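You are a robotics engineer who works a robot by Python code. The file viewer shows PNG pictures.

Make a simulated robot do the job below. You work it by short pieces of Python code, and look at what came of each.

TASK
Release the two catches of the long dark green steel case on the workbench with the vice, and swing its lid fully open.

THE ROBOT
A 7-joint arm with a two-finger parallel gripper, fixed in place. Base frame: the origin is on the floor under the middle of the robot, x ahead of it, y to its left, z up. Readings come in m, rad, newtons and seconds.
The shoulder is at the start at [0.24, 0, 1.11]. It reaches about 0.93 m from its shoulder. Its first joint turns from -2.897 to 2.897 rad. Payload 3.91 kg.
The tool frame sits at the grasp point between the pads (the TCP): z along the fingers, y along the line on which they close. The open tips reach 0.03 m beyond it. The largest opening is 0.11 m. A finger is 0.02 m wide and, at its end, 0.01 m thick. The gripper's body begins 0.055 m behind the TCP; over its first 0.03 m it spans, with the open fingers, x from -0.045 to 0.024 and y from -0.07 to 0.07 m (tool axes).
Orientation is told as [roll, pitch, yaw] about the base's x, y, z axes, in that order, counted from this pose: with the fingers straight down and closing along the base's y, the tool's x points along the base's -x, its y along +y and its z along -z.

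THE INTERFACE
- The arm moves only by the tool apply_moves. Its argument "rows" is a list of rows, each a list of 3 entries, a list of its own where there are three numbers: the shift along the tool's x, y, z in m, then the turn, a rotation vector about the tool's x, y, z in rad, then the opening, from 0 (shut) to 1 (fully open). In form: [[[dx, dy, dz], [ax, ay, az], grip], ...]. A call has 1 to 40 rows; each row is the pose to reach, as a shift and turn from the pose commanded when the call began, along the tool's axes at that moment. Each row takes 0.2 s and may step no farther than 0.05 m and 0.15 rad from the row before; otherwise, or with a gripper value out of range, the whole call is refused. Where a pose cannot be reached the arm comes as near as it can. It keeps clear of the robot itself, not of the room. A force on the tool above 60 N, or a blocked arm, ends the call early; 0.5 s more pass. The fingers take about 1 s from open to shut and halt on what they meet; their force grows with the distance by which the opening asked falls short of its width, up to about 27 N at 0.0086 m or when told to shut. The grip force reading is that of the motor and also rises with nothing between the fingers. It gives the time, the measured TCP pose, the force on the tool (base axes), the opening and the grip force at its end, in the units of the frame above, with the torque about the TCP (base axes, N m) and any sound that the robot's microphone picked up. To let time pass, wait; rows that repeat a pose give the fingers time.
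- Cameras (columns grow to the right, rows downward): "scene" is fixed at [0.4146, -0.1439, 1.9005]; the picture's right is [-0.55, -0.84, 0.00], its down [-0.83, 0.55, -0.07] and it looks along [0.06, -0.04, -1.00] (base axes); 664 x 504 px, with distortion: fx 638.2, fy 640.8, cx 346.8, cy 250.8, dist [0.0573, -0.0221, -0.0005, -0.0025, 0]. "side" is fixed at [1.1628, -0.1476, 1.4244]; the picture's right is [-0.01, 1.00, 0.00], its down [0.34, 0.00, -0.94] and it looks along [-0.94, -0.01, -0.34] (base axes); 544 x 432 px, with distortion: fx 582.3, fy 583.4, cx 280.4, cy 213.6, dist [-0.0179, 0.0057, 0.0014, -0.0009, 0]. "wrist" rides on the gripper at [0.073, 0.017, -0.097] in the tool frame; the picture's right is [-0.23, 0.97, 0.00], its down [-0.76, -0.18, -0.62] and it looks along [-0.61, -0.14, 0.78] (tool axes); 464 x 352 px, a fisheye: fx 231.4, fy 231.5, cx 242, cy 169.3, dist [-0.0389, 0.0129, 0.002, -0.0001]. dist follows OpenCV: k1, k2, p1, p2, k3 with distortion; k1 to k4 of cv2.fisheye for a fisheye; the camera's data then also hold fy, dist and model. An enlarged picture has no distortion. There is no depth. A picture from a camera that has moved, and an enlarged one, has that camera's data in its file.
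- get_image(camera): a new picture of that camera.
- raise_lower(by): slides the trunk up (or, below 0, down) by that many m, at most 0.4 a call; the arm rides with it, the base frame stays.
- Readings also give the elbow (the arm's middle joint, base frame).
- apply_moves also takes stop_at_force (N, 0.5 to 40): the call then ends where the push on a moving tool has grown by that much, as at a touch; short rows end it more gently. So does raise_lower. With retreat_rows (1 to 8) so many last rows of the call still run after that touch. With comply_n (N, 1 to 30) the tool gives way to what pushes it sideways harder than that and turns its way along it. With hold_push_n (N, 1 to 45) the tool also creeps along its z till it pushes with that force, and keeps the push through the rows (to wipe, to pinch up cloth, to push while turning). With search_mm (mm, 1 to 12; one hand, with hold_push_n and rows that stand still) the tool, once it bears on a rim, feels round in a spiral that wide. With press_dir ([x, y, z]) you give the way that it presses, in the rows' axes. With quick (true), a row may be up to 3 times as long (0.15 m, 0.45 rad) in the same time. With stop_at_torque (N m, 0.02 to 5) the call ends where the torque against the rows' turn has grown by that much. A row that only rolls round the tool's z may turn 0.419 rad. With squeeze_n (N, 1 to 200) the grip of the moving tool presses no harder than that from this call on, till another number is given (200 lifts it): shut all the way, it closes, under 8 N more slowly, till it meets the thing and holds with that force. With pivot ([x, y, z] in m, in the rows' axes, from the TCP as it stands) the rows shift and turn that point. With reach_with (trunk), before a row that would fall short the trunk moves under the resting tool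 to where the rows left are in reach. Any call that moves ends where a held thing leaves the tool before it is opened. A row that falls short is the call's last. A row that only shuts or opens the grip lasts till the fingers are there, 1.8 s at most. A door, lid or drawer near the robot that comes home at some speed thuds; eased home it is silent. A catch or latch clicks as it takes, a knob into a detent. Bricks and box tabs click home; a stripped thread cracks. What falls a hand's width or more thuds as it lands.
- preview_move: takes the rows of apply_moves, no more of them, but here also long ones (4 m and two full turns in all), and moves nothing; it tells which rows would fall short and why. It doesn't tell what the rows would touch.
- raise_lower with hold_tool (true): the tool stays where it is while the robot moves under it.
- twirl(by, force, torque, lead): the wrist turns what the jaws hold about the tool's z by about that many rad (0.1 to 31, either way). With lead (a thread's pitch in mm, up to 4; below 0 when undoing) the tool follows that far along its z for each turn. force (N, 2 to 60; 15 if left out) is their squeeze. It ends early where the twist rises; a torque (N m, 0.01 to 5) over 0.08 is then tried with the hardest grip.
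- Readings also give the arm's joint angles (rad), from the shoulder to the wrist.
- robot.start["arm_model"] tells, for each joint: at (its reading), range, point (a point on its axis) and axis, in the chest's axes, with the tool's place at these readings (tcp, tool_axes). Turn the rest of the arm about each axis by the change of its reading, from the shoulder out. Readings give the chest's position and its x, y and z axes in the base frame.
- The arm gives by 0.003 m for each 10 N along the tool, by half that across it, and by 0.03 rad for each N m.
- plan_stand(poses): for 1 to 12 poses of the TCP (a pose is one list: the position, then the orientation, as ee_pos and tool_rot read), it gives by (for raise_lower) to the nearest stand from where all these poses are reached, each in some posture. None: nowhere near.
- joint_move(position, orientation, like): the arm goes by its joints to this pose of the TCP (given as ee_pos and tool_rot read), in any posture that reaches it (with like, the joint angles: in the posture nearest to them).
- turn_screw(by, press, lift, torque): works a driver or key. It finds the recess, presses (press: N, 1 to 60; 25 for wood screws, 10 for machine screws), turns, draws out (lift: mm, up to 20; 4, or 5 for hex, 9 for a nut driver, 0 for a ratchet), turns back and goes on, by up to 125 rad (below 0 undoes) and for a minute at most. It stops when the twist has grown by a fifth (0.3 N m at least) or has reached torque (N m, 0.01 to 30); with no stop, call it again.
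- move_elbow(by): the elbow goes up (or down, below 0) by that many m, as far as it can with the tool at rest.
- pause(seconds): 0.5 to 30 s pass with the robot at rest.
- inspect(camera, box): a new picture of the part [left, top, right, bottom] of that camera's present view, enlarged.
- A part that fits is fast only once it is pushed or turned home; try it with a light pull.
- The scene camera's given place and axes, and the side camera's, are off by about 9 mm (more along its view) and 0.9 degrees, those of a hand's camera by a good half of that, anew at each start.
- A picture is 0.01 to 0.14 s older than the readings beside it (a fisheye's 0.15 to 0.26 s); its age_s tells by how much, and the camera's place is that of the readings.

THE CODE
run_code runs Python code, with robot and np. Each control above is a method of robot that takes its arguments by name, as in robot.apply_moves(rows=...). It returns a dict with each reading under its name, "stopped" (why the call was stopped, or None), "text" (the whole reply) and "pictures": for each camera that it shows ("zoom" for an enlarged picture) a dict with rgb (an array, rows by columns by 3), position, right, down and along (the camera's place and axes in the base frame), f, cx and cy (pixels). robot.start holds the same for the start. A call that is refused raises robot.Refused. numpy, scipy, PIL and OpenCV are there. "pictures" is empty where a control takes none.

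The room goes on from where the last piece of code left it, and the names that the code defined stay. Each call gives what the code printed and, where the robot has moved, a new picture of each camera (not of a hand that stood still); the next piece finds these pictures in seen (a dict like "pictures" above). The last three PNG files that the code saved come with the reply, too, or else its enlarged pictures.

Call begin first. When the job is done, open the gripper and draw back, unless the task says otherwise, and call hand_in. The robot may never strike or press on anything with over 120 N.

Request:
begin()

```text
The code runs in /workdir/runs/start0.
time: 0.0
ee_pos: [0.5074, -0.003, 1.2476]
tool_rot: [-0.001, 0.0, 0.0]
force: [-1.0, 0.1, -0.5]
ft_torque: [0.0, 0.0, -0.01]
gripper_width: 0.1102
grip_force: 0.1
joint angles: [-1.182, 1.976, 0.731, 2.049, 0.747, 2.011, 1.897]
elbow: [0.3817, 0.2875, 1.2759]
trunk travel left (down, up): [-0.625, 0.057]
chest position: [0.1401, -0.0001, 1.1098]
chest axes: [[1.0, 0.0, 0.0], [0.0, 1.0, 0.0], [0.0, 0.0, 1.0]]
at 0 s; pictures: scene, wrist, side
```

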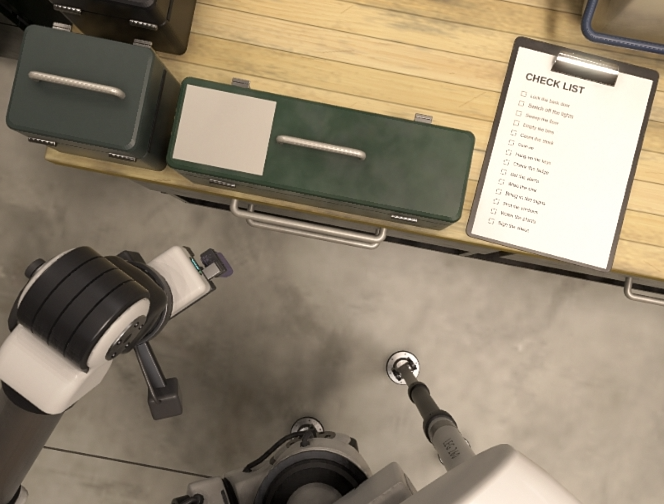

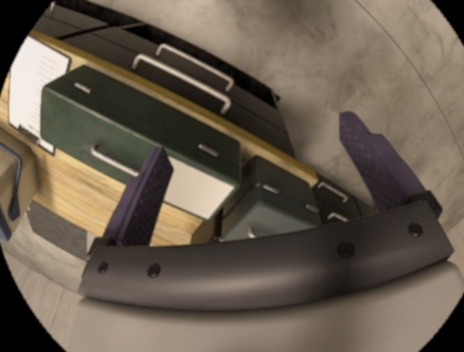

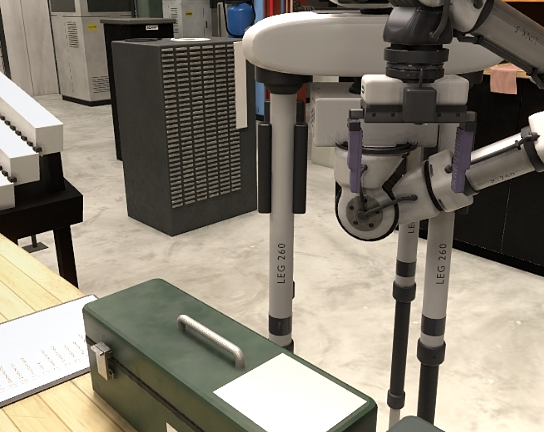

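```python
print(robot.start.keys())
print(robot.start['arm_model'])
for k,v in robot.start['pictures'].items():
    print(k,{a:b for a,b in v.items() if a!='rgb'})
r1=robot.inspect(camera='scene',box=[150,50,490,260])
r2=robot.inspect(camera='side',box=[60,260,400,432])
r3=robot.inspect(camera='side',box=[70,320,150,400])
print(r1['text'])
```

```text
dict_keys(['stopped', 'text', 'time', 'ee_pos', 'tool_rot', 'force', 'ft_torque', 'gripper_width', 'grip_force', 'joint angles', 'elbow', 'trunk travel left (down, up)', 'chest position', 'chest axes', 'pictures', 'arm_model'])
{'at': [-1.18141, 1.97571, 0.73217, 2.04919, 0.747, 2.00992, 1.897], 'range': [[-2.86234, 2.86234], [-1.15192, 2.16421], [-2.56563, 2.56563], [0.03491, 2.56563], [-2.86234, 2.86234], [-2.00713, 2.00713], [-3.00197, 3.00197]], 'point': [[0.1, 0.0, 0.1], [0.1, 0.0, 0.0], [0.1377, 0.0918, 0.0426], [0.2435, 0.2876, 0.166], [0.296, 0.2069, 0.2384], [0.3669, -0.003, 0.3426], [0.367, -0.003, 0.2726]], 'axis': [[0.0, 0.0, -1.0], [0.9251, -0.3796, 0.0], [0.3489, 0.8503, 0.394], [0.7881, -0.0387, -0.6144], [0.2896, -0.8574, 0.4255], [0.9473, 0.3203, 0.0006], [0.0007, -0.0001, -1.0]], 'slides': [False, False, False, False, False, False, False], 'tcp': [0.3671, -0.003, 0.1376], 'tool_axes': [[-1.0, 0.0002, -0.0007], [0.0002, 1.0, -0.0001], [0.0007, -0.0001, -1.0]]}
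scene {'position': array([ 0.4146, -0.1439,  1.9005]), 'right': array([-0.5477, -0.8367,  0.    ]), 'down': array([-0.8343,  0.5462, -0.0747]), 'along': array([ 0.0625, -0.0409, -0.9972]), 'f': 638.2, 'cx': 346.8, 'cy': 250.8, 'fy': 640.8, 'dist': array([ 0.0573, -0.0221, -0.0005, -0.0025,  0.    ]), 'model': 'radial', 'age_s': 0.028}
wrist {'position': array([0.4345, 0.0136, 1.3441]), 'right': array([0.2274, 0.9738, 0.0013]), 'down': array([ 0.7608, -0.1786,  0.6239]), 'along': array([ 0.6078, -0.141 , -0.7815]), 'f': 231.4, 'cx': 242.0, 'cy': 169.3, 'fy': 231.5, 'dist': array([-0.0389,  0.0129,  0.002 , -0.0001]), 'model': 'fisheye', 'age_s': 0.239}
side {'position': array([ 1.1628, -0.1476,  1.4244]), 'right': array([-0.0103,  0.9999,  0.    ]), 'down': array([ 0.3397,  0.0035, -0.9405]), 'along': array([-0.9405, -0.0097, -0.3397]), 'f': 582.3, 'cx': 280.4, 'cy': 213.6, 'fy': 583.4, 'dist': array([-0.0179,  0.0057,  0.0014, -0.0009,  0.    ]), 'model': 'radial', 'age_s': 0.032}
1.96 times; it has an f, cx and cy of its own
at 0 s; pictures: 002_zoom.png, 003_zoom.png, 004_zoom.png
```

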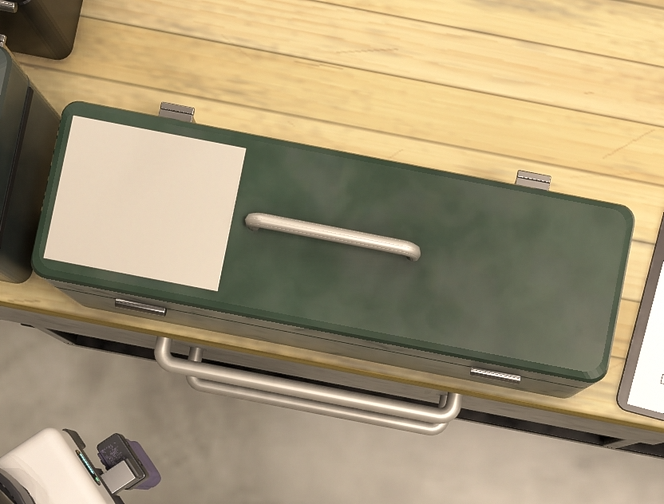

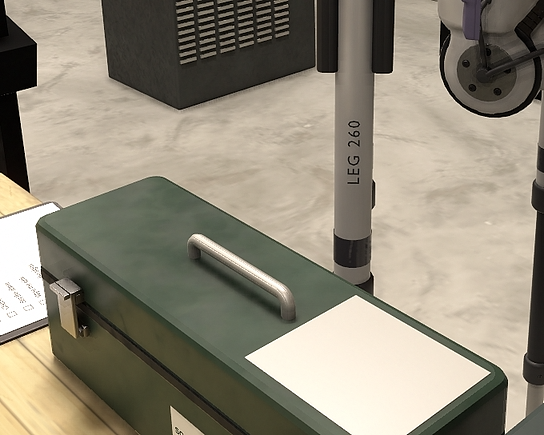

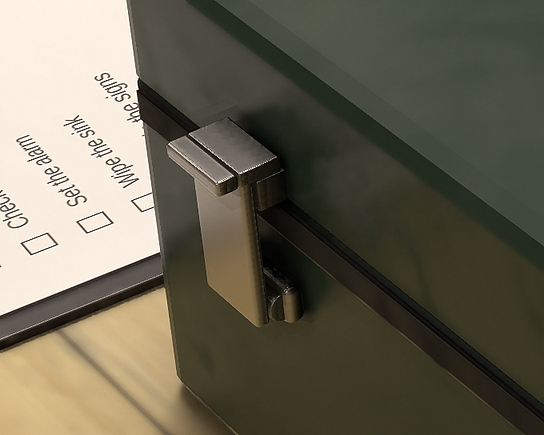

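```python
import cv2
from PIL import Image, ImageDraw
from scipy.spatial.transform import Rotation as Rot
np.set_printoptions(precision=4,suppress=True)
def Kof(p): return np.array([[p['f'],0,p['cx']],[0,p.get('fy',p['f']),p['cy']],[0,0,1.]])
def Rcam(p): return np.array([p['right'],p['down'],p['along']]).T
def ray(p,u,v):
    pt=np.array([[[u,v]]],float)
    m=p.get('model')
    if m=='fisheye': x=cv2.fisheye.undistortPoints(pt,Kof(p),np.array(p['dist'],float))[0,0]
    elif p.get('dist') is not None: x=cv2.undistortPoints(pt,Kof(p),np.array(p['dist'],float))[0,0]
    else: x=[(u-p['cx'])/p['f'],(v-p['cy'])/p.get('fy',p['f'])]
    d=Rcam(p)@np.array([x[0],x[1],1]); return np.array(p['position']),d/np.linalg.norm(d)
def proj(p,P):
    P=np.atleast_2d(P); c=(P-p['position'])@Rcam(p)
    m=p.get('model')
    if m=='fisheye': return cv2.fisheye.projectPoints(c[None].astype(float),np.zeros(3),np.zeros(3),Kof(p),np.array(p['dist'],float))[0][0]
    d=np.array(p['dist'],float) if p.get('dist') is not None else np.zeros(5)
    return cv2.projectPoints(c.astype(float),np.zeros(3),np.zeros(3),Kof(p),d)[0][:,0]
def tri(*obs):
    A=np.zeros((3,3));b=np.zeros(3);rs=[]
    for p,u,v in obs:
        o,d=ray(p,u,v);M=np.eye(3)-np.outer(d,d);A+=M;b+=M@o;rs.append((o,M))
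    X=np.linalg.solve(A,b);return X,[round(float(np.linalg.norm(M@(X-o))),4) for o,M in rs]
def onz(p,u,v,z):
    o,d=ray(p,u,v);return o+d*(z-o[2])/d[2]
z1=r1['pictures']['zoom'];z2=r2['pictures']['zoom'];z3=r3['pictures']['zoom']
print({a:b for a,b in z1.items() if a!='rgb'})
print('paper corners')
print(tri((z1,246,149),(z2,245,357)))
print(tri((z1,218,291),(z2,356,295)))
print(tri((z1,44,258),(z2,490,372)))
print('handle feet')
print(tri((z1,250,222),(z2,288,316)))
print(tri((z1,414,256),(z2,194,256)))
print('catch', tri((z1,535,175),(z3,200,165)))
```

```text
{'position': array([ 0.4146, -0.1439,  1.9005]), 'right': array([-0.5477, -0.8367,  0.    ]), 'down': array([-0.8343,  0.5462, -0.0747]), 'along': array([ 0.0625, -0.0409, -0.9972]), 'f': 1252.3, 'cx': 383.2, 'cy': 438.2, 'age_s': 0.028}
paper corners
(array([ 0.6839, -0.2135,  1.0649]), [0.0053, 0.0053])
(array([ 0.6119, -0.1451,  1.0629]), [0.0057, 0.0057])
(array([ 0.6944, -0.0611,  1.0639]), [0.008, 0.008])
handle feet
(array([ 0.6399, -0.1893,  1.0646]), [0.0062, 0.0062])
(array([ 0.5601, -0.2677,  1.0614]), [0.0039, 0.0039])
catch (array([ 0.5662, -0.3721,  1.0344]), [0.0013, 0.0013])
at 0 s; pictures: none, as the robot has not moved
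```

```python
R0=np.diag([-1.,1,-1])
def Rof(rpy): return Rot.from_euler('xyz',rpy).as_matrix()@R0
def rpyof(R): return Rot.from_matrix(R@R0).as_euler('xyz')
S={'r':robot.start,'g':1.0}
def cur():
    r=S['r'];return np.array(r['ee_pos']),Rof(r['tool_rot'])
def show(r):
    print('t',r['time'],'pos',np.array(r['ee_pos']),'rot',np.array(r['tool_rot']),'F',r['force'],'T',r['ft_torque'],'w',r['gripper_width'],'gf',r['grip_force'],'stop',r['stopped'])
    print('   q',r['joint angles'],'elbow',r['elbow'])
    ex=[l for l in r['text'].split('\n') if not any(l.startswith(k) for k in ['time','ee_pos','tool_rot','force:','ft_torque','gripper_width','grip_force','joint angles','elbow','trunk','chest','at '])]
    if ex: print('   ',ex)
def rows_for(poses,g=None,p0=None,Rs=None):
    if p0 is None: p0,Rs=cur()
    out=[]
    for i,ps in enumerate(poses):
        P,R=ps[0],ps[1]; gg=ps[2] if len(ps)>2 else (S['g'] if g is None else g)
        out.append([list(map(float,Rs.T@(np.array(P)-p0))),list(map(float,Rot.from_matrix(Rs.T@R).as_rotvec())),float(gg)])
    return out
def line(P,R,p0=None,Rs=None,step=0.03,astep=0.1):
    if p0 is None: p0,Rs=cur()
    P=np.array(P,float);rv=Rot.from_matrix(Rs.T@R).as_rotvec()
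    n=int(max(1,np.ceil(np.linalg.norm(P-p0)/step),np.ceil(np.linalg.norm(rv)/astep)))
    return [(p0+(P-p0)*k/n,Rs@Rot.from_rotvec(rv*k/n).as_matrix()) for k in range(1,n+1)]
def run(poses,g=None,**kw):
    rows=rows_for(poses,g)
    r=robot.apply_moves(rows=rows,**kw);S['r']=r;S['g']=rows[-1][2];show(r);return r
def go(P,R=None,g=None,step=0.03,astep=0.1,**kw):
    if R is None: R=cur()[1]
    return run(line(P,R,step=step,astep=astep),g,**kw)
def prev(poses):
    r=robot.preview_move(rows=rows_for(poses));print(r['text']);return r
def save(p,name,s=2):
    im=Image.fromarray(p['rgb']);im=im.resize((im.width*s,im.height*s),Image.LANCZOS);im.save(name)
Rl=Rot.from_euler('z',-0.8).as_matrix()@Rot.from_euler('y',-0.6).as_matrix()@R0
print(Rl)
prev(line([0.58,-0.15,1.36],Rl))
```

```text
[[-0.575   0.7174  0.3934]
 [ 0.5921  0.6967 -0.405 ]
 [-0.5646  0.     -0.8253]]
every row is in reach
at 0 s; pictures: scene, wrist, side
```

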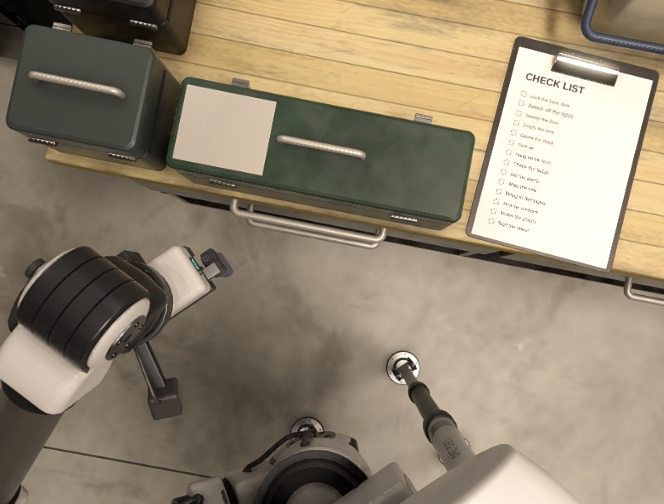

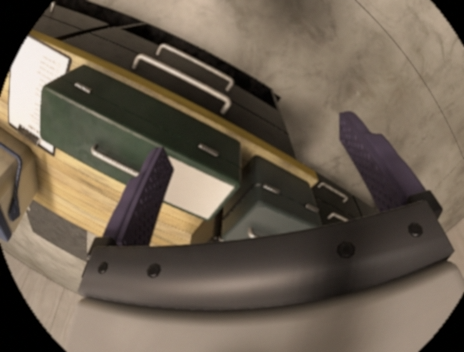

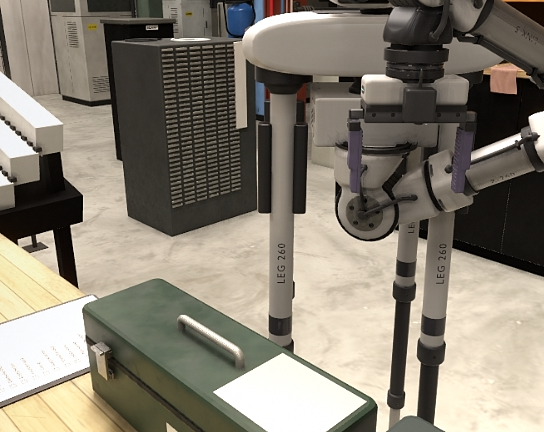

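```python
r=go([0.58,-0.15,1.36],Rl)
V=[r['pictures']]
save(r['pictures']['wrist'],'w.png')
```

```text
t 2.5 pos [ 0.5815 -0.1515  1.3595] rot [ 0.    -0.597 -0.799] F [-1.1, 0.2, -0.1] T [0.02, 0.0, 0.0] w 0.1102 gf 0.1 stop None
   q [-0.742, 2.0, 0.616, 1.815, 1.161, 1.778, 2.525] elbow [0.4868, 0.1963, 1.283]
    ["joints allow a turn about the tool's z of: [0.524, -5.585]"]
Traceback (most recent call last):
  File "code4", line 3, in <module>
    save(r['pictures']['wrist'],'w.png')
         ~~~~~~~~~~~~~^^^^^^^^^
KeyError: 'wrist'
at 2 s; pictures: scene, wrist, side
```

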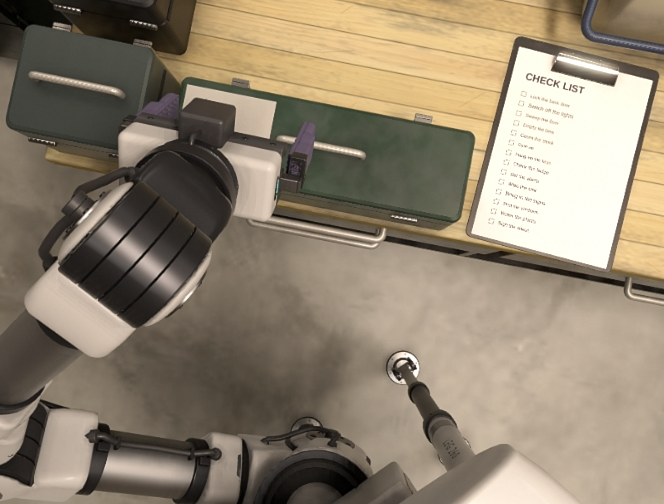

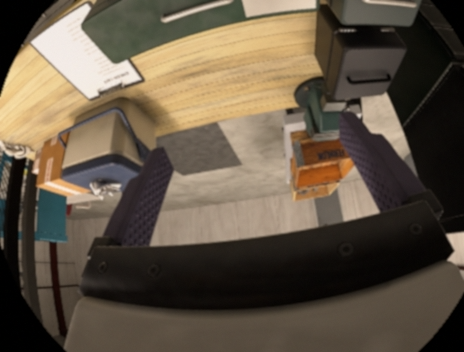

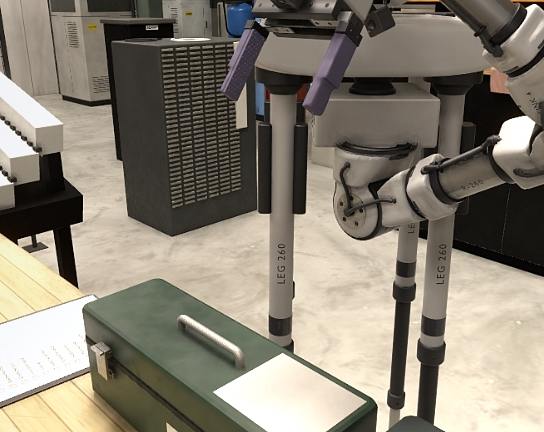

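```python
V=[seen]
zz=robot.inspect(camera='wrist',box=[270,40,400,170])
n=np.array([0.70,-0.714,0]);n/=np.linalg.norm(n);up=np.array([0,0,1.]);a=np.cross(up,n)
C=np.array([0.60,-0.2285,0])
def Rback(tilt=0.):
    # tool x = n (camera on far side); tilt>0 : fingers point back toward the case
    x=n*np.cos(tilt)-up*np.sin(tilt); z=-up*np.cos(tilt)-n*np.sin(tilt)
    return np.array([x,np.cross(z,x),z]).T
print(a,rpyof(Rback()))
p0,Rs=cur()
Rm=Rof([0,0,0.7])
L=line(C+n*0.1+up*1.30,Rm,astep=0.13)
L+=line(C+n*0.17+up*1.22,Rback(),*L[-1],astep=0.13)
print(len(L));prev(L)
```

```text
[ 0.7141  0.7001 -0.    ] [0.     0.     2.3463]
26
would fall short: row 11, 12, 13, 14, 15, 16, 26 (row 11: joint 2, 6 at its end (1 is at the shoulder); short by 0.014 m and 0.122 rad; another posture of the arm reaches the last pose; with reach_with the robot looks for a place from which the rows are in reach)
at 2 s; pictures: scene, wrist, side, 009_zoom.png
```

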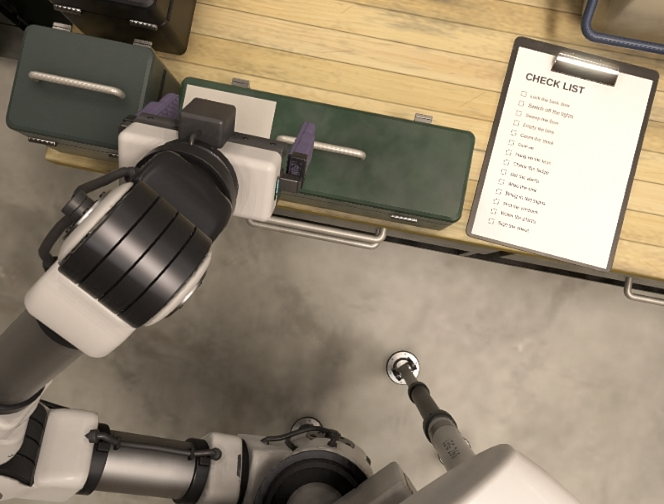

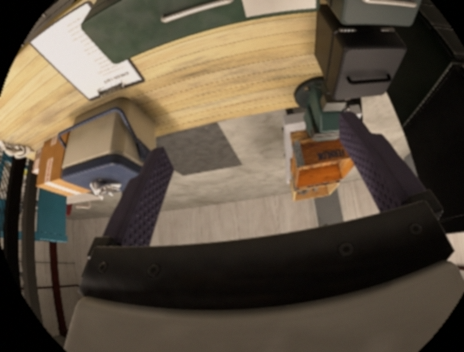

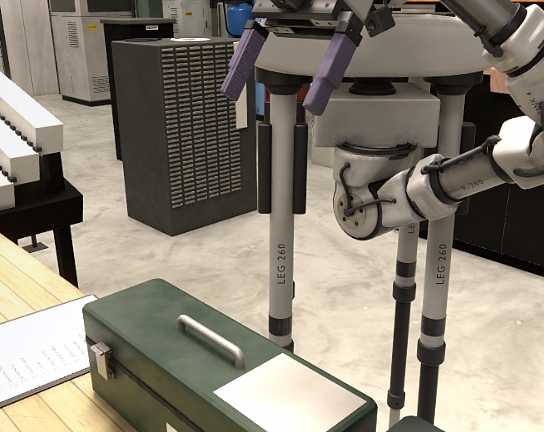

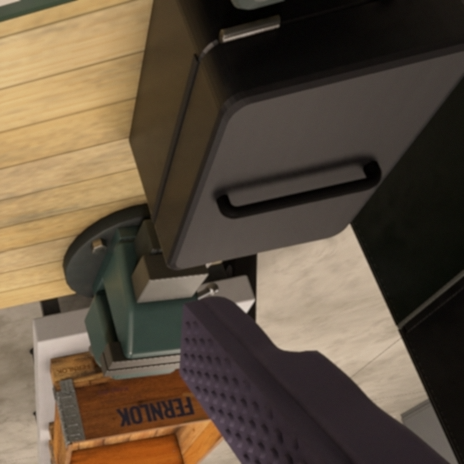

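```python
from scipy.optimize import least_squares
AM=robot.start['arm_model'];q0=np.array(AM['at']);lim=np.array(AM['range']);PT=np.array(AM['point']);AX=np.array(AM['axis']);AX/=np.linalg.norm(AX,axis=1)[:,None]
def fk(q,chest=None):
    if chest is None: chest=np.array(S['r']['chest position'])
    R=np.eye(3);t=np.zeros(3);pts=[]
    for i in range(7):
        pts.append(R@PT[i]+t+chest)
        Ri=Rot.from_rotvec(AX[i]*(q[i]-q0[i])).as_matrix();ti=PT[i]-Ri@PT[i]
        t=R@ti+t;R=R@Ri
    return R@np.array(AM['tcp'])+t+chest,R@np.array(AM['tool_axes']).T,np.array(pts)
print(fk(S['r']['joint angles']),cur())
def ik(P,R,qi,chest=None,w=0.002):
    qi=np.clip(qi,lim[:,0]+0.02,lim[:,1]-0.02)
    def f(q):
        p,Rq,_=fk(q,chest);return np.r_[p-P,0.3*Rot.from_matrix(R.T@Rq).as_rotvec(),w*(q-qi)]
    s=least_squares(f,qi,bounds=(lim[:,0]+0.01,lim[:,1]-0.01),max_nfev=60)
    return s.x,np.linalg.norm(s.fun[:6])
rng=np.random.default_rng(0)
ch=np.array([0.1401,0,1.165])
for tilt in [0,0.4]:
  P=C+n*0.10+up*1.05
  print('tilt',tilt)
  res=[]
  for k in range(30):
    q,e=ik(P,Rback(tilt),rng.uniform(lim[:,0],lim[:,1]),ch,w=0.0005)
    if e<0.002: res.append((min((q-lim[:,0]).min(),(lim[:,1]-q).min()),q,fk(q,ch)[2][3]))
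  for m,q,el in sorted(res,key=lambda x:-x[0]): print(round(m,2),q.round(2),el.round(2))
```

```text
(array([ 0.5815, -0.152 ,  1.3598]), array([[-0.5763,  0.7167,  0.3928],
       [ 0.5923,  0.6974, -0.4034],
       [-0.563 ,  0.0001, -0.8264]]), array([[ 0.24  , -0.0004,  1.2095],
       [ 0.24  , -0.0004,  1.1095],
       [ 0.3124,  0.0659,  1.1545],
       [ 0.4862,  0.1977,  1.2856],
       [ 0.5073,  0.1227,  1.3775],
       [ 0.5009, -0.0694,  1.5292],
       [ 0.5284, -0.0976,  1.4713]])) (array([ 0.5815, -0.1515,  1.3595]), array([[-0.5768,  0.7167,  0.3921],
       [ 0.5927,  0.6974, -0.4029],
       [-0.5622, -0.    , -0.827 ]]))
tilt 0
0.38 [-0.25  1.74  1.49  1.69  1.39  1.63 -0.66] [0.59 0.05 1.23]
0.37 [-0.25  1.79  1.54  1.68 -1.8  -1.57  2.5 ] [0.59 0.05 1.25]
0.35 [-0.24  1.71  1.47  1.69  1.42  1.66 -0.66] [0.59 0.05 1.22]
0.3 [-0.24  1.66  1.42  1.68 -1.67 -1.71  2.47] [0.6  0.05 1.2 ]
0.25 [-0.23  1.61  1.38  1.68 -1.63 -1.76  2.47] [0.6  0.05 1.19]
0.16 [-0.24  2.    1.73  1.69  1.15  1.38 -0.58] [0.57 0.04 1.31]
0.13 [ 1.45  2.03 -1.76  1.68 -1.12  1.35  0.94] [ 0.31 -0.32  1.32]
0.12 [ 1.44  2.05 -1.78  1.68 -1.11  1.33  0.93] [ 0.32 -0.32  1.32]
0.03 [-0.17  1.4   1.18  1.69  1.71  1.98 -0.66] [0.6  0.03 1.12]
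0.03 [-0.2   2.14  1.87  1.68 -2.13 -1.25  2.63] [0.55 0.03 1.35]
0.01 [-0.16  1.38  1.16  1.69  1.73  2.   -0.66] [0.6  0.02 1.11]
0.01 [-0.16  1.38  1.16  1.69  1.73  2.   -0.66] [0.6  0.02 1.11]
0.01 [ 1.38  1.38 -1.16  1.68 -1.73  2.    1.03] [ 0.34 -0.34  1.11]
0.01 [ 1.38  1.38 -1.16  1.68 -1.73  2.    1.03] [ 0.34 -0.34  1.11]
0.01 [-0.16  1.38  1.16  1.68 -1.41 -2.    2.48] [0.6  0.02 1.11]
0.01 [-0.16  1.38  1.16  1.68 -1.41 -2.    2.48] [0.6  0.02 1.11]
0.01 [ 1.38  1.38 -1.16  1.68 -1.73  2.    1.03] [ 0.34 -0.34  1.11]
0.01 [ 1.38  1.38 -1.16  1.68 -1.73  2.    1.03] [ 0.34 -0.34  1.11]
0.01 [ 1.38  1.38 -1.16  1.68 -1.73  2.    1.03] [ 0.34 -0.34  1.11]
0.01 [-0.16  1.38  1.16  1.69  1.73  2.   -0.66] [0.6  0.02 1.11]
tilt 0.4
0.2 [-0.03  1.89  1.78  1.34  1.03  1.8  -0.47] [ 0.58 -0.03  1.27]
0.2 [ 1.31  1.8  -1.67  1.34 -1.03  1.8   0.84] [ 0.37 -0.33  1.24]
0.2 [-0.03  1.88  1.77  1.34 -2.1  -1.81  2.66] [ 0.59 -0.02  1.27]
0.15 [ 1.31  1.74 -1.59  1.34  2.04 -1.86 -2.27] [ 0.37 -0.33  1.23]
0.12 [ 1.31  1.71 -1.55  1.34  2.01 -1.89 -2.25] [ 0.37 -0.34  1.22]
0.09 [-0.04  1.77  1.62  1.34  1.17  1.91 -0.53] [ 0.59 -0.02  1.23]
0.03 [ 1.3   1.61 -1.42  1.34 -1.25  1.98  0.93] [ 0.37 -0.34  1.18]
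0.02 [ 1.17  2.14 -2.19  1.34 -0.59  1.54  0.59] [ 0.39 -0.28  1.34]
0.01 [ 1.3   1.59 -1.4   1.34 -1.27  2.    0.94] [ 0.37 -0.34  1.18]
0.01 [ 1.3   1.59 -1.4   1.34 -1.27  2.    0.94] [ 0.37 -0.34  1.18]
0.01 [ 1.3   1.59 -1.4   1.34  1.88 -2.   -2.21] [ 0.37 -0.34  1.18]
0.01 [-0.04  1.68  1.51  1.34 -1.87 -2.    2.57] [ 0.6  -0.02  1.21]
0.01 [-0.04  1.68  1.51  1.34 -1.87 -2.    2.57] [ 0.6  -0.02  1.21]
0.01 [-0.04  1.68  1.51  1.34 -1.87 -2.    2.57] [ 0.6  -0.02  1.21]
0.01 [ 1.3   1.59 -1.4   1.34  1.88 -2.   -2.21] [ 0.37 -0.34  1.18]
0.01 [ 1.3   1.59 -1.4   1.34 -1.27  2.    0.94] [ 0.37 -0.34  1.18]
0.01 [-0.04  1.68  1.51  1.34  1.27  2.   -0.57] [ 0.6  -0.02  1.21]
0.01 [-0.04  1.68  1.51  1.34 -1.87 -2.    2.57] [ 0.6  -0.02  1.21]
at 2 s; pictures: none, as the robot has not moved
```

```python
r=robot.raise_lower(by=0.05);S['r']=r;show(r);print(r['chest position'])
P=C+n*0.17+up*1.22
q,e=ik(P,Rback(),np.array([-0.25,1.95,1.5,1.6,1.2,1.7,-0.6]));print(q,e,fk(q)[2][3])
qa=np.array(r['joint angles'])
for s in np.linspace(0,1,6):
    p,Rq,pts=fk(qa+(q-qa)*s);print(p,pts[3])
if e<0.002:
    r=robot.joint_move(position=list(P),orientation=list(rpyof(Rback())),like=list(q));S['r']=r;show(r)
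```

```text
t 3.7 pos [ 0.5802 -0.1487  1.4089] rot [-0.002 -0.597 -0.796] F [-0.9, 0.6, -0.5] T [0.02, 0.02, 0.0] w 0.1102 gf 0.2 stop None
   q [-0.75, 2.0, 0.618, 1.822, 1.157, 1.772, 2.522] elbow [0.4846, 0.2003, 1.3385]
[0.1395, 0.0002, 1.1605]
[ 0.0207  2.0202  1.4925  1.105   1.1929  1.8318 -0.3986] 2.3520500894936282e-05 [ 0.5617 -0.0416  1.3195]
[ 0.5804 -0.1508  1.4089] [0.4842 0.2002 1.3365]
[ 0.6234 -0.1928  1.38  ] [0.5154 0.1569 1.3342]
[ 0.6588 -0.2367  1.3427] [0.5391 0.1097 1.3312]
[ 0.6859 -0.279   1.3006] [0.5547 0.06   1.3276]
[ 0.7055 -0.3172  1.2582] [0.5622 0.0091 1.3236]
[ 0.719  -0.3499  1.22  ] [ 0.5617 -0.0416  1.3195]
t 7.6 pos [ 0.7188 -0.3496  1.2197] rot [ 0.002 -0.002  2.35 ] F [-0.7, 0.3, 0.3] T [0.0, -0.06, -0.02] w 0.1102 gf 0.1 stop None
   q [0.019, 2.019, 1.491, 1.107, 1.19, 1.833, -0.403] elbow [0.5587, -0.0396, 1.3206]
at 8 s; pictures: scene, wrist, side
```

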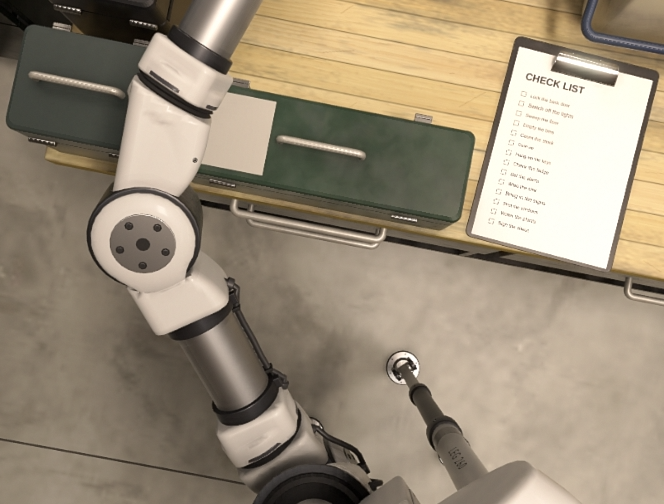

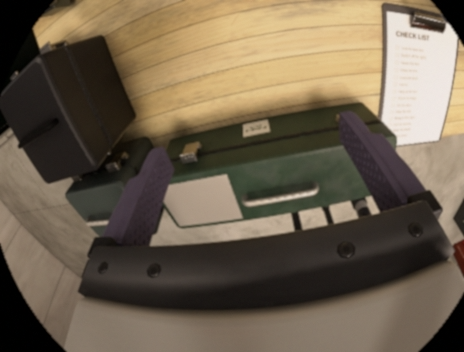

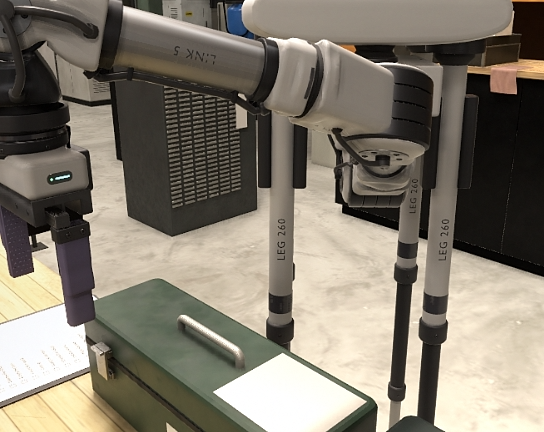

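```python
def cf(aa,nn,z): return C+a*aa+n*nn+up*z
def tocf(P): P=np.array(P);return np.array([(P-C)@a,(P-C)@n,P[2]])
def zoom_at(P,half=40,cam='wrist'):
    p=robot.get_image(camera=cam)['pictures'][cam]
    u,v=proj(p,P)[0];H,W=p['rgb'].shape[:2]
    u=np.clip(u,half,W-half);v=np.clip(v,half,H-half)
    z=robot.inspect(camera=cam,box=[int(u-half),int(v-half),int(u+half),int(v+half)])['pictures']['zoom']
    return p,z
V.append(seen)
cA=cf(-0.125,0.078,1.03);cB=cf(0.12,0.078,1.03)
ZA=[]
for (aa,nn,z) in [(-0.11,0.12,1.13),(-0.06,0.15,1.07),(-0.15,0.14,1.07)]:
    go(cf(aa,nn,z),Rback());robot.pause(seconds=0.5)
    ZA.append(zoom_at(cA,45))
```

```text
t 9.3 pos [ 0.6045 -0.3925  1.1292] rot [-0.002  0.003  2.343] F [0.3, -1.3, 0.4] T [0.02, -0.02, 0.01] w 0.1102 gf 0.0 stop None
   q [-0.007, 1.958, 1.508, 1.559, 1.187, 1.634, -0.778] elbow [0.5723, -0.0334, 1.2985]
    ["joints allow a turn about the tool's z of: [3.84, -2.269]"]
t 10.8 pos [ 0.6624 -0.3745  1.0685] rot [0.    0.001 2.343] F [0.3, 0.1, 0.4] T [-0.01, -0.01, 0.0] w 0.1102 gf 0.0 stop None
   q [-0.038, 1.864, 1.595, 1.492, 1.278, 1.571, -0.653] elbow [0.5846, -0.02, 1.2637]
    ["joints allow a turn about the tool's z of: [3.665, -2.443]"]
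t 12.4 pos [ 0.5904 -0.4345  1.0703] rot [-0.002  0.003  2.343] F [-0.2, 0.0, -0.6] T [0.02, 0.03, 0.0] w 0.1102 gf 0.0 stop None
   q [0.115, 1.883, 1.6, 1.52, 1.262, 1.559, -0.831] elbow [0.5758, -0.0707, 1.2682]
    ["joints allow a turn about the tool's z of: [3.84, -2.269]"]
at 13 s; pictures: scene, wrist, side, 018_zoom.png, 022_zoom.png, 026_zoom.png
```

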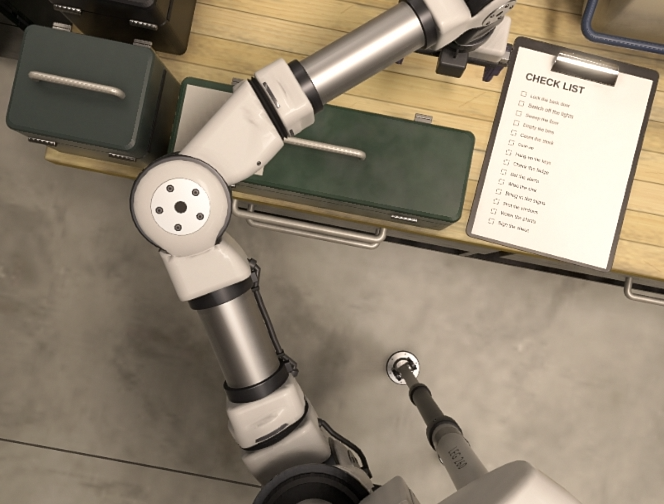

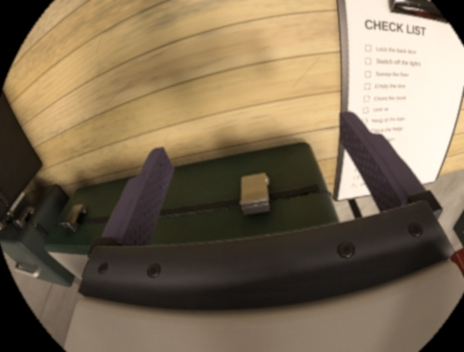

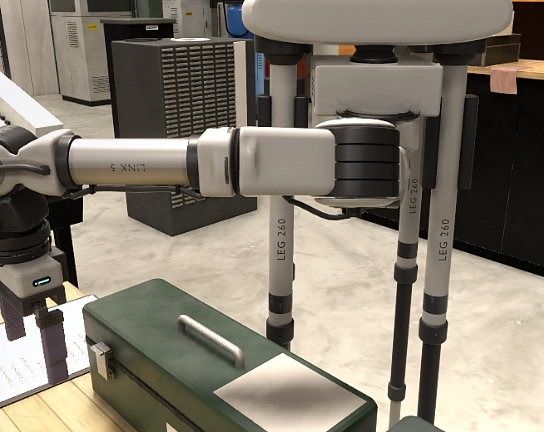

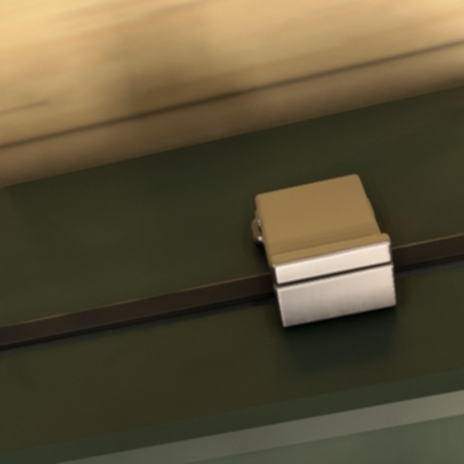

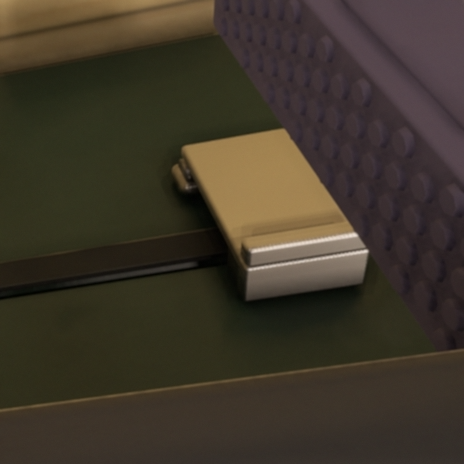

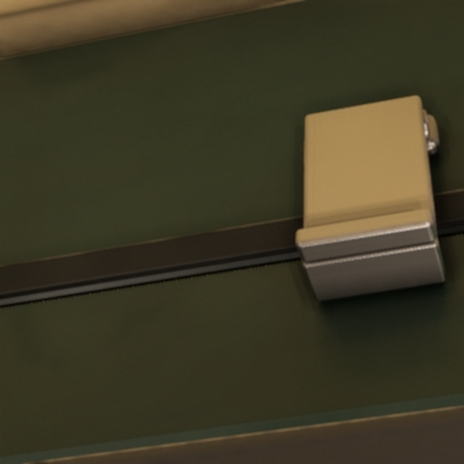

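```python
za=[z for p,z in ZA]
pts={'hook_back_L':[(283,326),(246,300),(320,301)],
'hook_back_R':[(396,305),(363,284),(445,281)],
'hook_front_L':[(276,287),(247,269),(304,266)],
'hook_front_R':[(393,265),(368,251),(438,244)],
'lip_top_L':[(274,267),(247,251),(299,243)],
'lip_top_R':[(390,243),(359,235),(432,222)],
'plate_bot_L':[(256,195),(181,147),(305,115)],
'plate_bot_R':[(358,174),(285,128),(420,95)]}
for k,v in pts.items():
    X,e=tri(*[(z,*uv) for z,uv in zip(za,v)]);print(k,X,tocf(X),e)
ZB=[]
for (aa,nn,z) in [(0.05,0.14,1.13),(0.10,0.12,1.13),(0.10,0.15,1.09)]:
    go(cf(aa,nn,z),Rback(),stop_at_force=8);robot.pause(seconds=0.5)
    ZB.append(zoom_at(cB,45))
```

```text
hook_back_L [ 0.5453 -0.364   1.0334] [-0.1339  0.0584  1.0334] [0.0008, 0.0011, 0.0007]
hook_back_R [ 0.5291 -0.3805  1.0341] [-0.157   0.0589  1.0341] [0.0006, 0.0012, 0.0007]
hook_front_L [ 0.5526 -0.3708  1.0337] [-0.1335  0.0684  1.0337] [0.0008, 0.0011, 0.0005]
hook_front_R [ 0.5353 -0.3871  1.0333] [-0.1572  0.068   1.0333] [0.0008, 0.0012, 0.0007]
lip_top_L [ 0.5552 -0.3739  1.0323] [-0.1337  0.0725  1.0323] [0.0007, 0.0013, 0.0006]
lip_top_R [ 0.5376 -0.3889  1.0306] [-0.1569  0.0709  1.0306] [0.0014, 0.002, 0.0006]
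plate_bot_L [ 0.552  -0.3703  0.9919] [-0.1335  0.0676  0.9919] [0.0008, 0.0012, 0.0005]
plate_bot_R [ 0.535  -0.3871  0.9921] [-0.1574  0.0677  0.9921] [0.0006, 0.0009, 0.0004]
t 21.8 pos [ 0.7352 -0.2961  1.1339] rot [-0.001 -0.003  2.349] F [-0.2, -0.8, 0.8] T [0.01, 0.03, 0.0] w 0.1102 gf 0.1 stop None
   q [-0.178, 1.923, 1.527, 1.358, 1.232, 1.686, -0.415] elbow [0.5741, 0.0257, 1.2855]
    ["joints allow a turn about the tool's z of: [3.316, -2.618]"]
t 25.0 pos [ 0.754  -0.2414  1.13  ] rot [-0.001 -0.002  2.349] F [-0.6, 0.0, 0.7] T [0.06, 0.01, -0.02] w 0.1102 gf 0.0 stop None
   q [-0.3, 1.916, 1.511, 1.407, 1.237, 1.684, -0.342] elbow [0.5732, 0.0674, 1.2854]
    ["joints allow a turn about the tool's z of: [3.316, -2.793]"]
t 27.9 pos [ 0.7763 -0.2646  1.0893] rot [-0.001 -0.003  2.349] F [-0.4, 0.6, 0.7] T [0.01, -0.02, 0.04] w 0.1102 gf 0.0 stop None
   q [-0.216, 1.855, 1.578, 1.311, 1.293, 1.641, -0.309] elbow [0.5859, 0.0404, 1.2607]
    ["joints allow a turn about the tool's z of: [3.316, -2.793]"]
at 28 s; pictures: scene, wrist, side, 031_zoom.png, 035_zoom.png, 039_zoom.png
```

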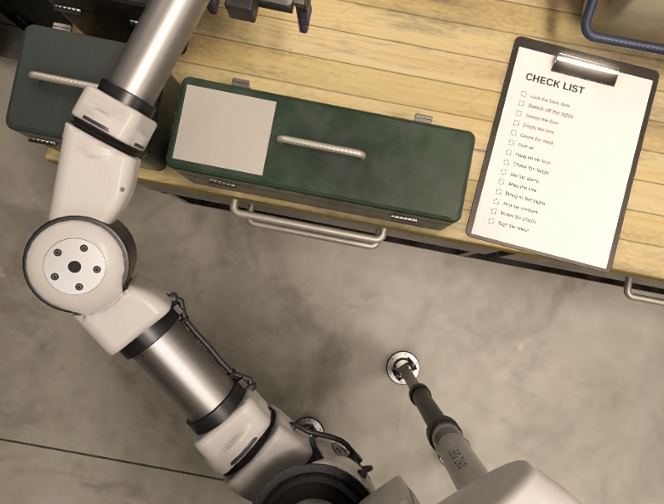

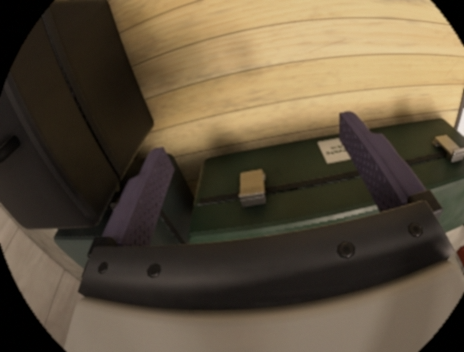

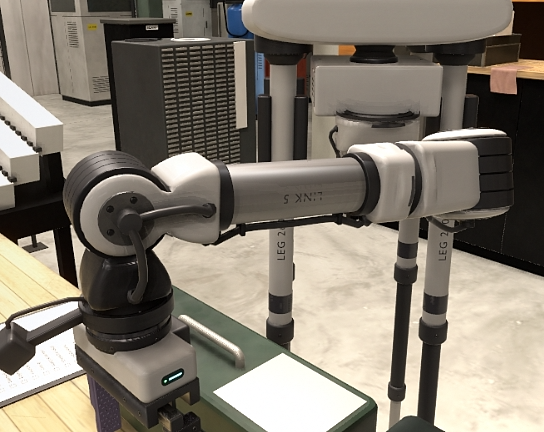

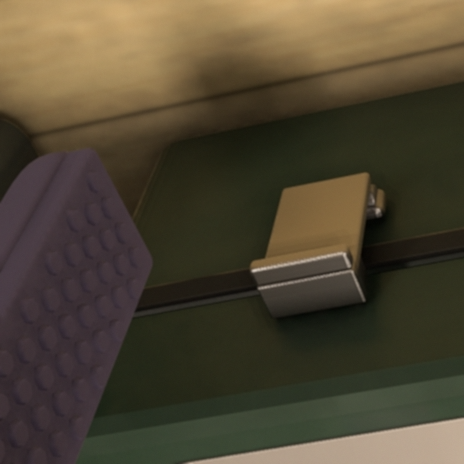

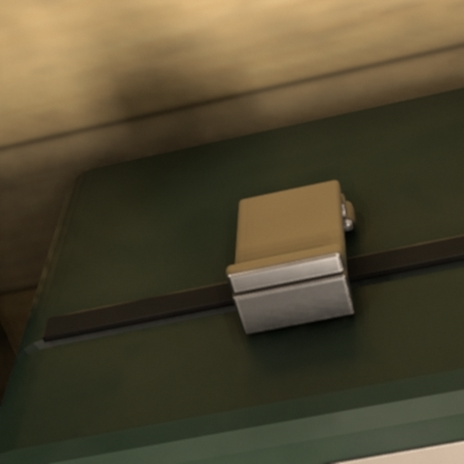

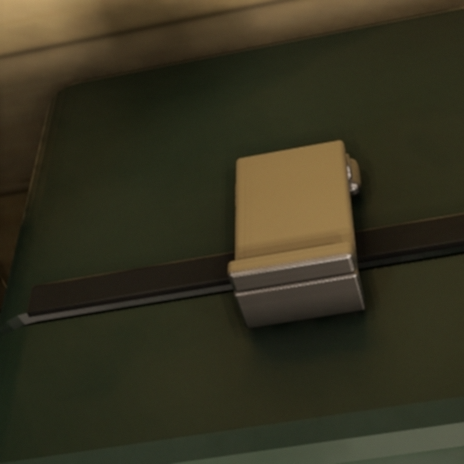

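```python
zb=[z for p,z in ZB]
ptsB={'hook_back_L':[(273,317),(246,334),(248,327)],
'hook_back_R':[(365,301),(354,314),(364,309)],
'hook_front_L':[(259,290),(234,296),(235,295)],
'hook_front_R':[(353,271),(346,277),(357,275)],
'lip_top_L':[(252,270),(228,276),(231,276)],
'lip_top_R':[(346,253),(339,255),(350,257)],
'plate_bot_L':[(284,188),(240,199),(237,158)],
'plate_bot_R':[(368,172),(338,180),(343,140)]}
for k,v in ptsB.items():
    X,e=tri(*[(z,*uv) for z,uv in zip(zb,v)]);print(k,X,tocf(X),e)
X,e=tri((zb[0],168,145),(zb[1],79,174),(zb[2],58,91));print('case bottom corner',tocf(X),e)
P,R=cur()
def tipview(box,name):
    z=robot.inspect(camera='wrist',box=box)['pictures']['zoom']
    im=Image.fromarray(z['rgb']);d=ImageDraw.Draw(im);w=S['r']['gripper_width']/2
    P,R=cur()
    for sy in(-1,1):
        for sx in(-1,1):
            for zz in (0.03,0.0):
                u,v=proj(z,P+R@np.array([sx*0.01,sy*w,zz]))[0];d.ellipse([u-3,v-3,u+3,v+3],outline='red')
    im.save(name);return z
t1=tipview([115,130,205,220],'t1.png');t2=tipview([315,100,405,190],'t2.png')
```

```text
hook_back_L [ 0.7279 -0.185   1.036 ] [0.1218 0.0585 1.036 ] [0.001, 0.0012, 0.0007]
hook_back_R [ 0.7115 -0.2008  1.0358] [0.099  0.0582 1.0358] [0.001, 0.0012, 0.0007]
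hook_front_L [ 0.7347 -0.1918  1.0365] [0.1219 0.0681 1.0365] [0.0013, 0.0015, 0.0008]
hook_front_R [ 0.718  -0.2076  1.036 ] [0.0989 0.0677 1.036 ] [0.0009, 0.0011, 0.0006]
lip_top_L [ 0.7381 -0.1956  1.0361] [0.1217 0.0732 1.0361] [0.0012, 0.0013, 0.0009]
lip_top_R [ 0.7218 -0.211   1.0358] [0.0992 0.0728 1.0358] [0.0011, 0.0012, 0.0009]
plate_bot_L [ 0.7344 -0.1915  0.9952] [0.1219 0.0677 0.9952] [0.0011, 0.0013, 0.0008]
plate_bot_R [ 0.7179 -0.2077  0.9957] [0.0988 0.0677 0.9957] [0.0009, 0.0012, 0.0007]
case bottom corner [0.1745 0.0545 0.9364] [0.0014, 0.0013, 0.0013]
at 28 s; pictures: t1.png, t2.png
```

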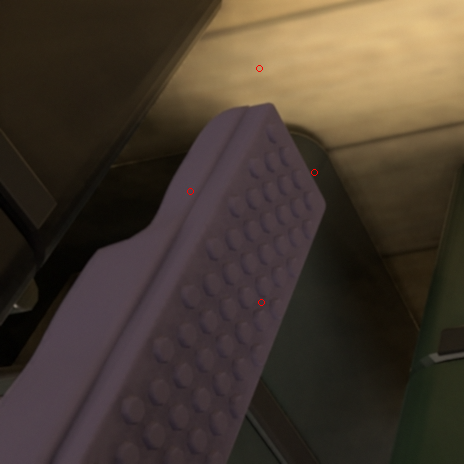

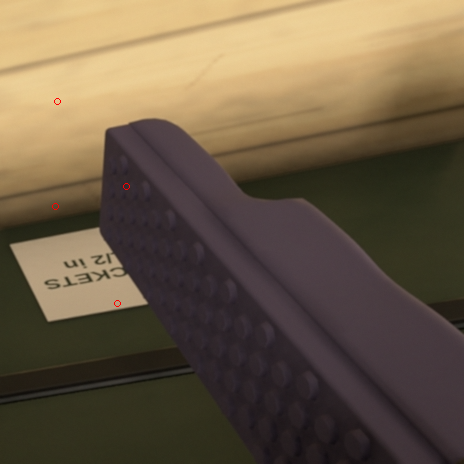

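```python
P,R=cur()
pw=robot.get_image(camera='wrist')['pictures']['wrist']
Rm0=R.T@Rcam(pw);tm0=R.T@(pw['position']-P);print(Rm0,tm0)
TIP=[(t1,-1,0.1102,(272,103),(326,205)),(t2,1,0.1102,(106,129),(100,232))]
r=run([(P,R,0.3)]*3);robot.pause(seconds=0.6)
t3=tipview([195,105,305,215],'t3.png');w3=S['r']['gripper_width']
go(cf(0.02,0.14,1.14),Rback())
ZC=[]
go(cf(0.02,0.13,1.12),Rot.from_euler('z',-0.9).as_matrix()@Rback());robot.pause(seconds=0.6)
ZC.append(zoom_at(cf(0.11,0.068,1.02),40));Image.fromarray(ZC[-1][1]['rgb']).save('c1.png')
go(cf(-0.06,0.13,1.12),Rot.from_euler('z',0.9).as_matrix()@Rback());robot.pause(seconds=0.6)
ZC.append(zoom_at(cf(-0.145,0.068,1.02),40));Image.fromarray(ZC[-1][1]['rgb']).save('c2.png')
```

```text
[[-0.2271 -0.7626 -0.6057]
 [ 0.9738 -0.178  -0.141 ]
 [-0.0003 -0.6219  0.7831]] [ 0.0716  0.0152 -0.098 ]
t 30.0 pos [ 0.7768 -0.2623  1.0885] rot [ 0.004 -0.002  2.349] F [1.0, 0.2, -0.3] T [0.0, -0.03, 0.0] w 0.0335 gf 0.2 stop None
   q [-0.22, 1.854, 1.576, 1.311, 1.29, 1.639, -0.307] elbow [0.5849, 0.0411, 1.2606]
    ['mean force: [0.11, 0.04, -0.05]', "joints allow a turn about the tool's z of: [3.316, -2.793]"]
t 31.9 pos [ 0.7124 -0.3166  1.139 ] rot [ 0.002 -0.002  2.349] F [0.3, 0.2, 0.3] T [0.02, 0.04, 0.0] w 0.0335 gf 0.1 stop None
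   q [-0.148, 1.937, 1.517, 1.391, 1.215, 1.684, -0.48] elbow [0.5775, 0.0146, 1.2921]
    ["joints allow a turn about the tool's z of: [3.491, -2.618]"]
t 34.3 pos [ 0.7054 -0.3075  1.1202] rot [-0.009 -0.002  1.44 ] F [0.2, -0.1, 0.5] T [0.02, -0.01, 0.0] w 0.0335 gf 0.3 stop None
   q [-0.183, 1.859, 1.456, 1.473, 1.3, 1.707, 0.377] elbow [0.5827, 0.0284, 1.2652]
    ["joints allow a turn about the tool's z of: [2.618, -3.491]"]
t 39.0 pos [ 0.6494 -0.3629  1.1202] rot [-0.003 -0.002 -3.035] F [0.1, 0.5, 0.5] T [-0.03, 0.01, 0.0] w 0.0335 gf 0.0 stop None
   q [-0.072, 1.965, 1.557, 1.511, 1.173, 1.609, -1.555] elbow [0.5785, -0.0126, 1.2987]
    ["joints allow a turn about the tool's z of: [4.538, -1.396]"]
at 40 s; pictures: scene, wrist, side, t3.png, c1.png, c2.png
```

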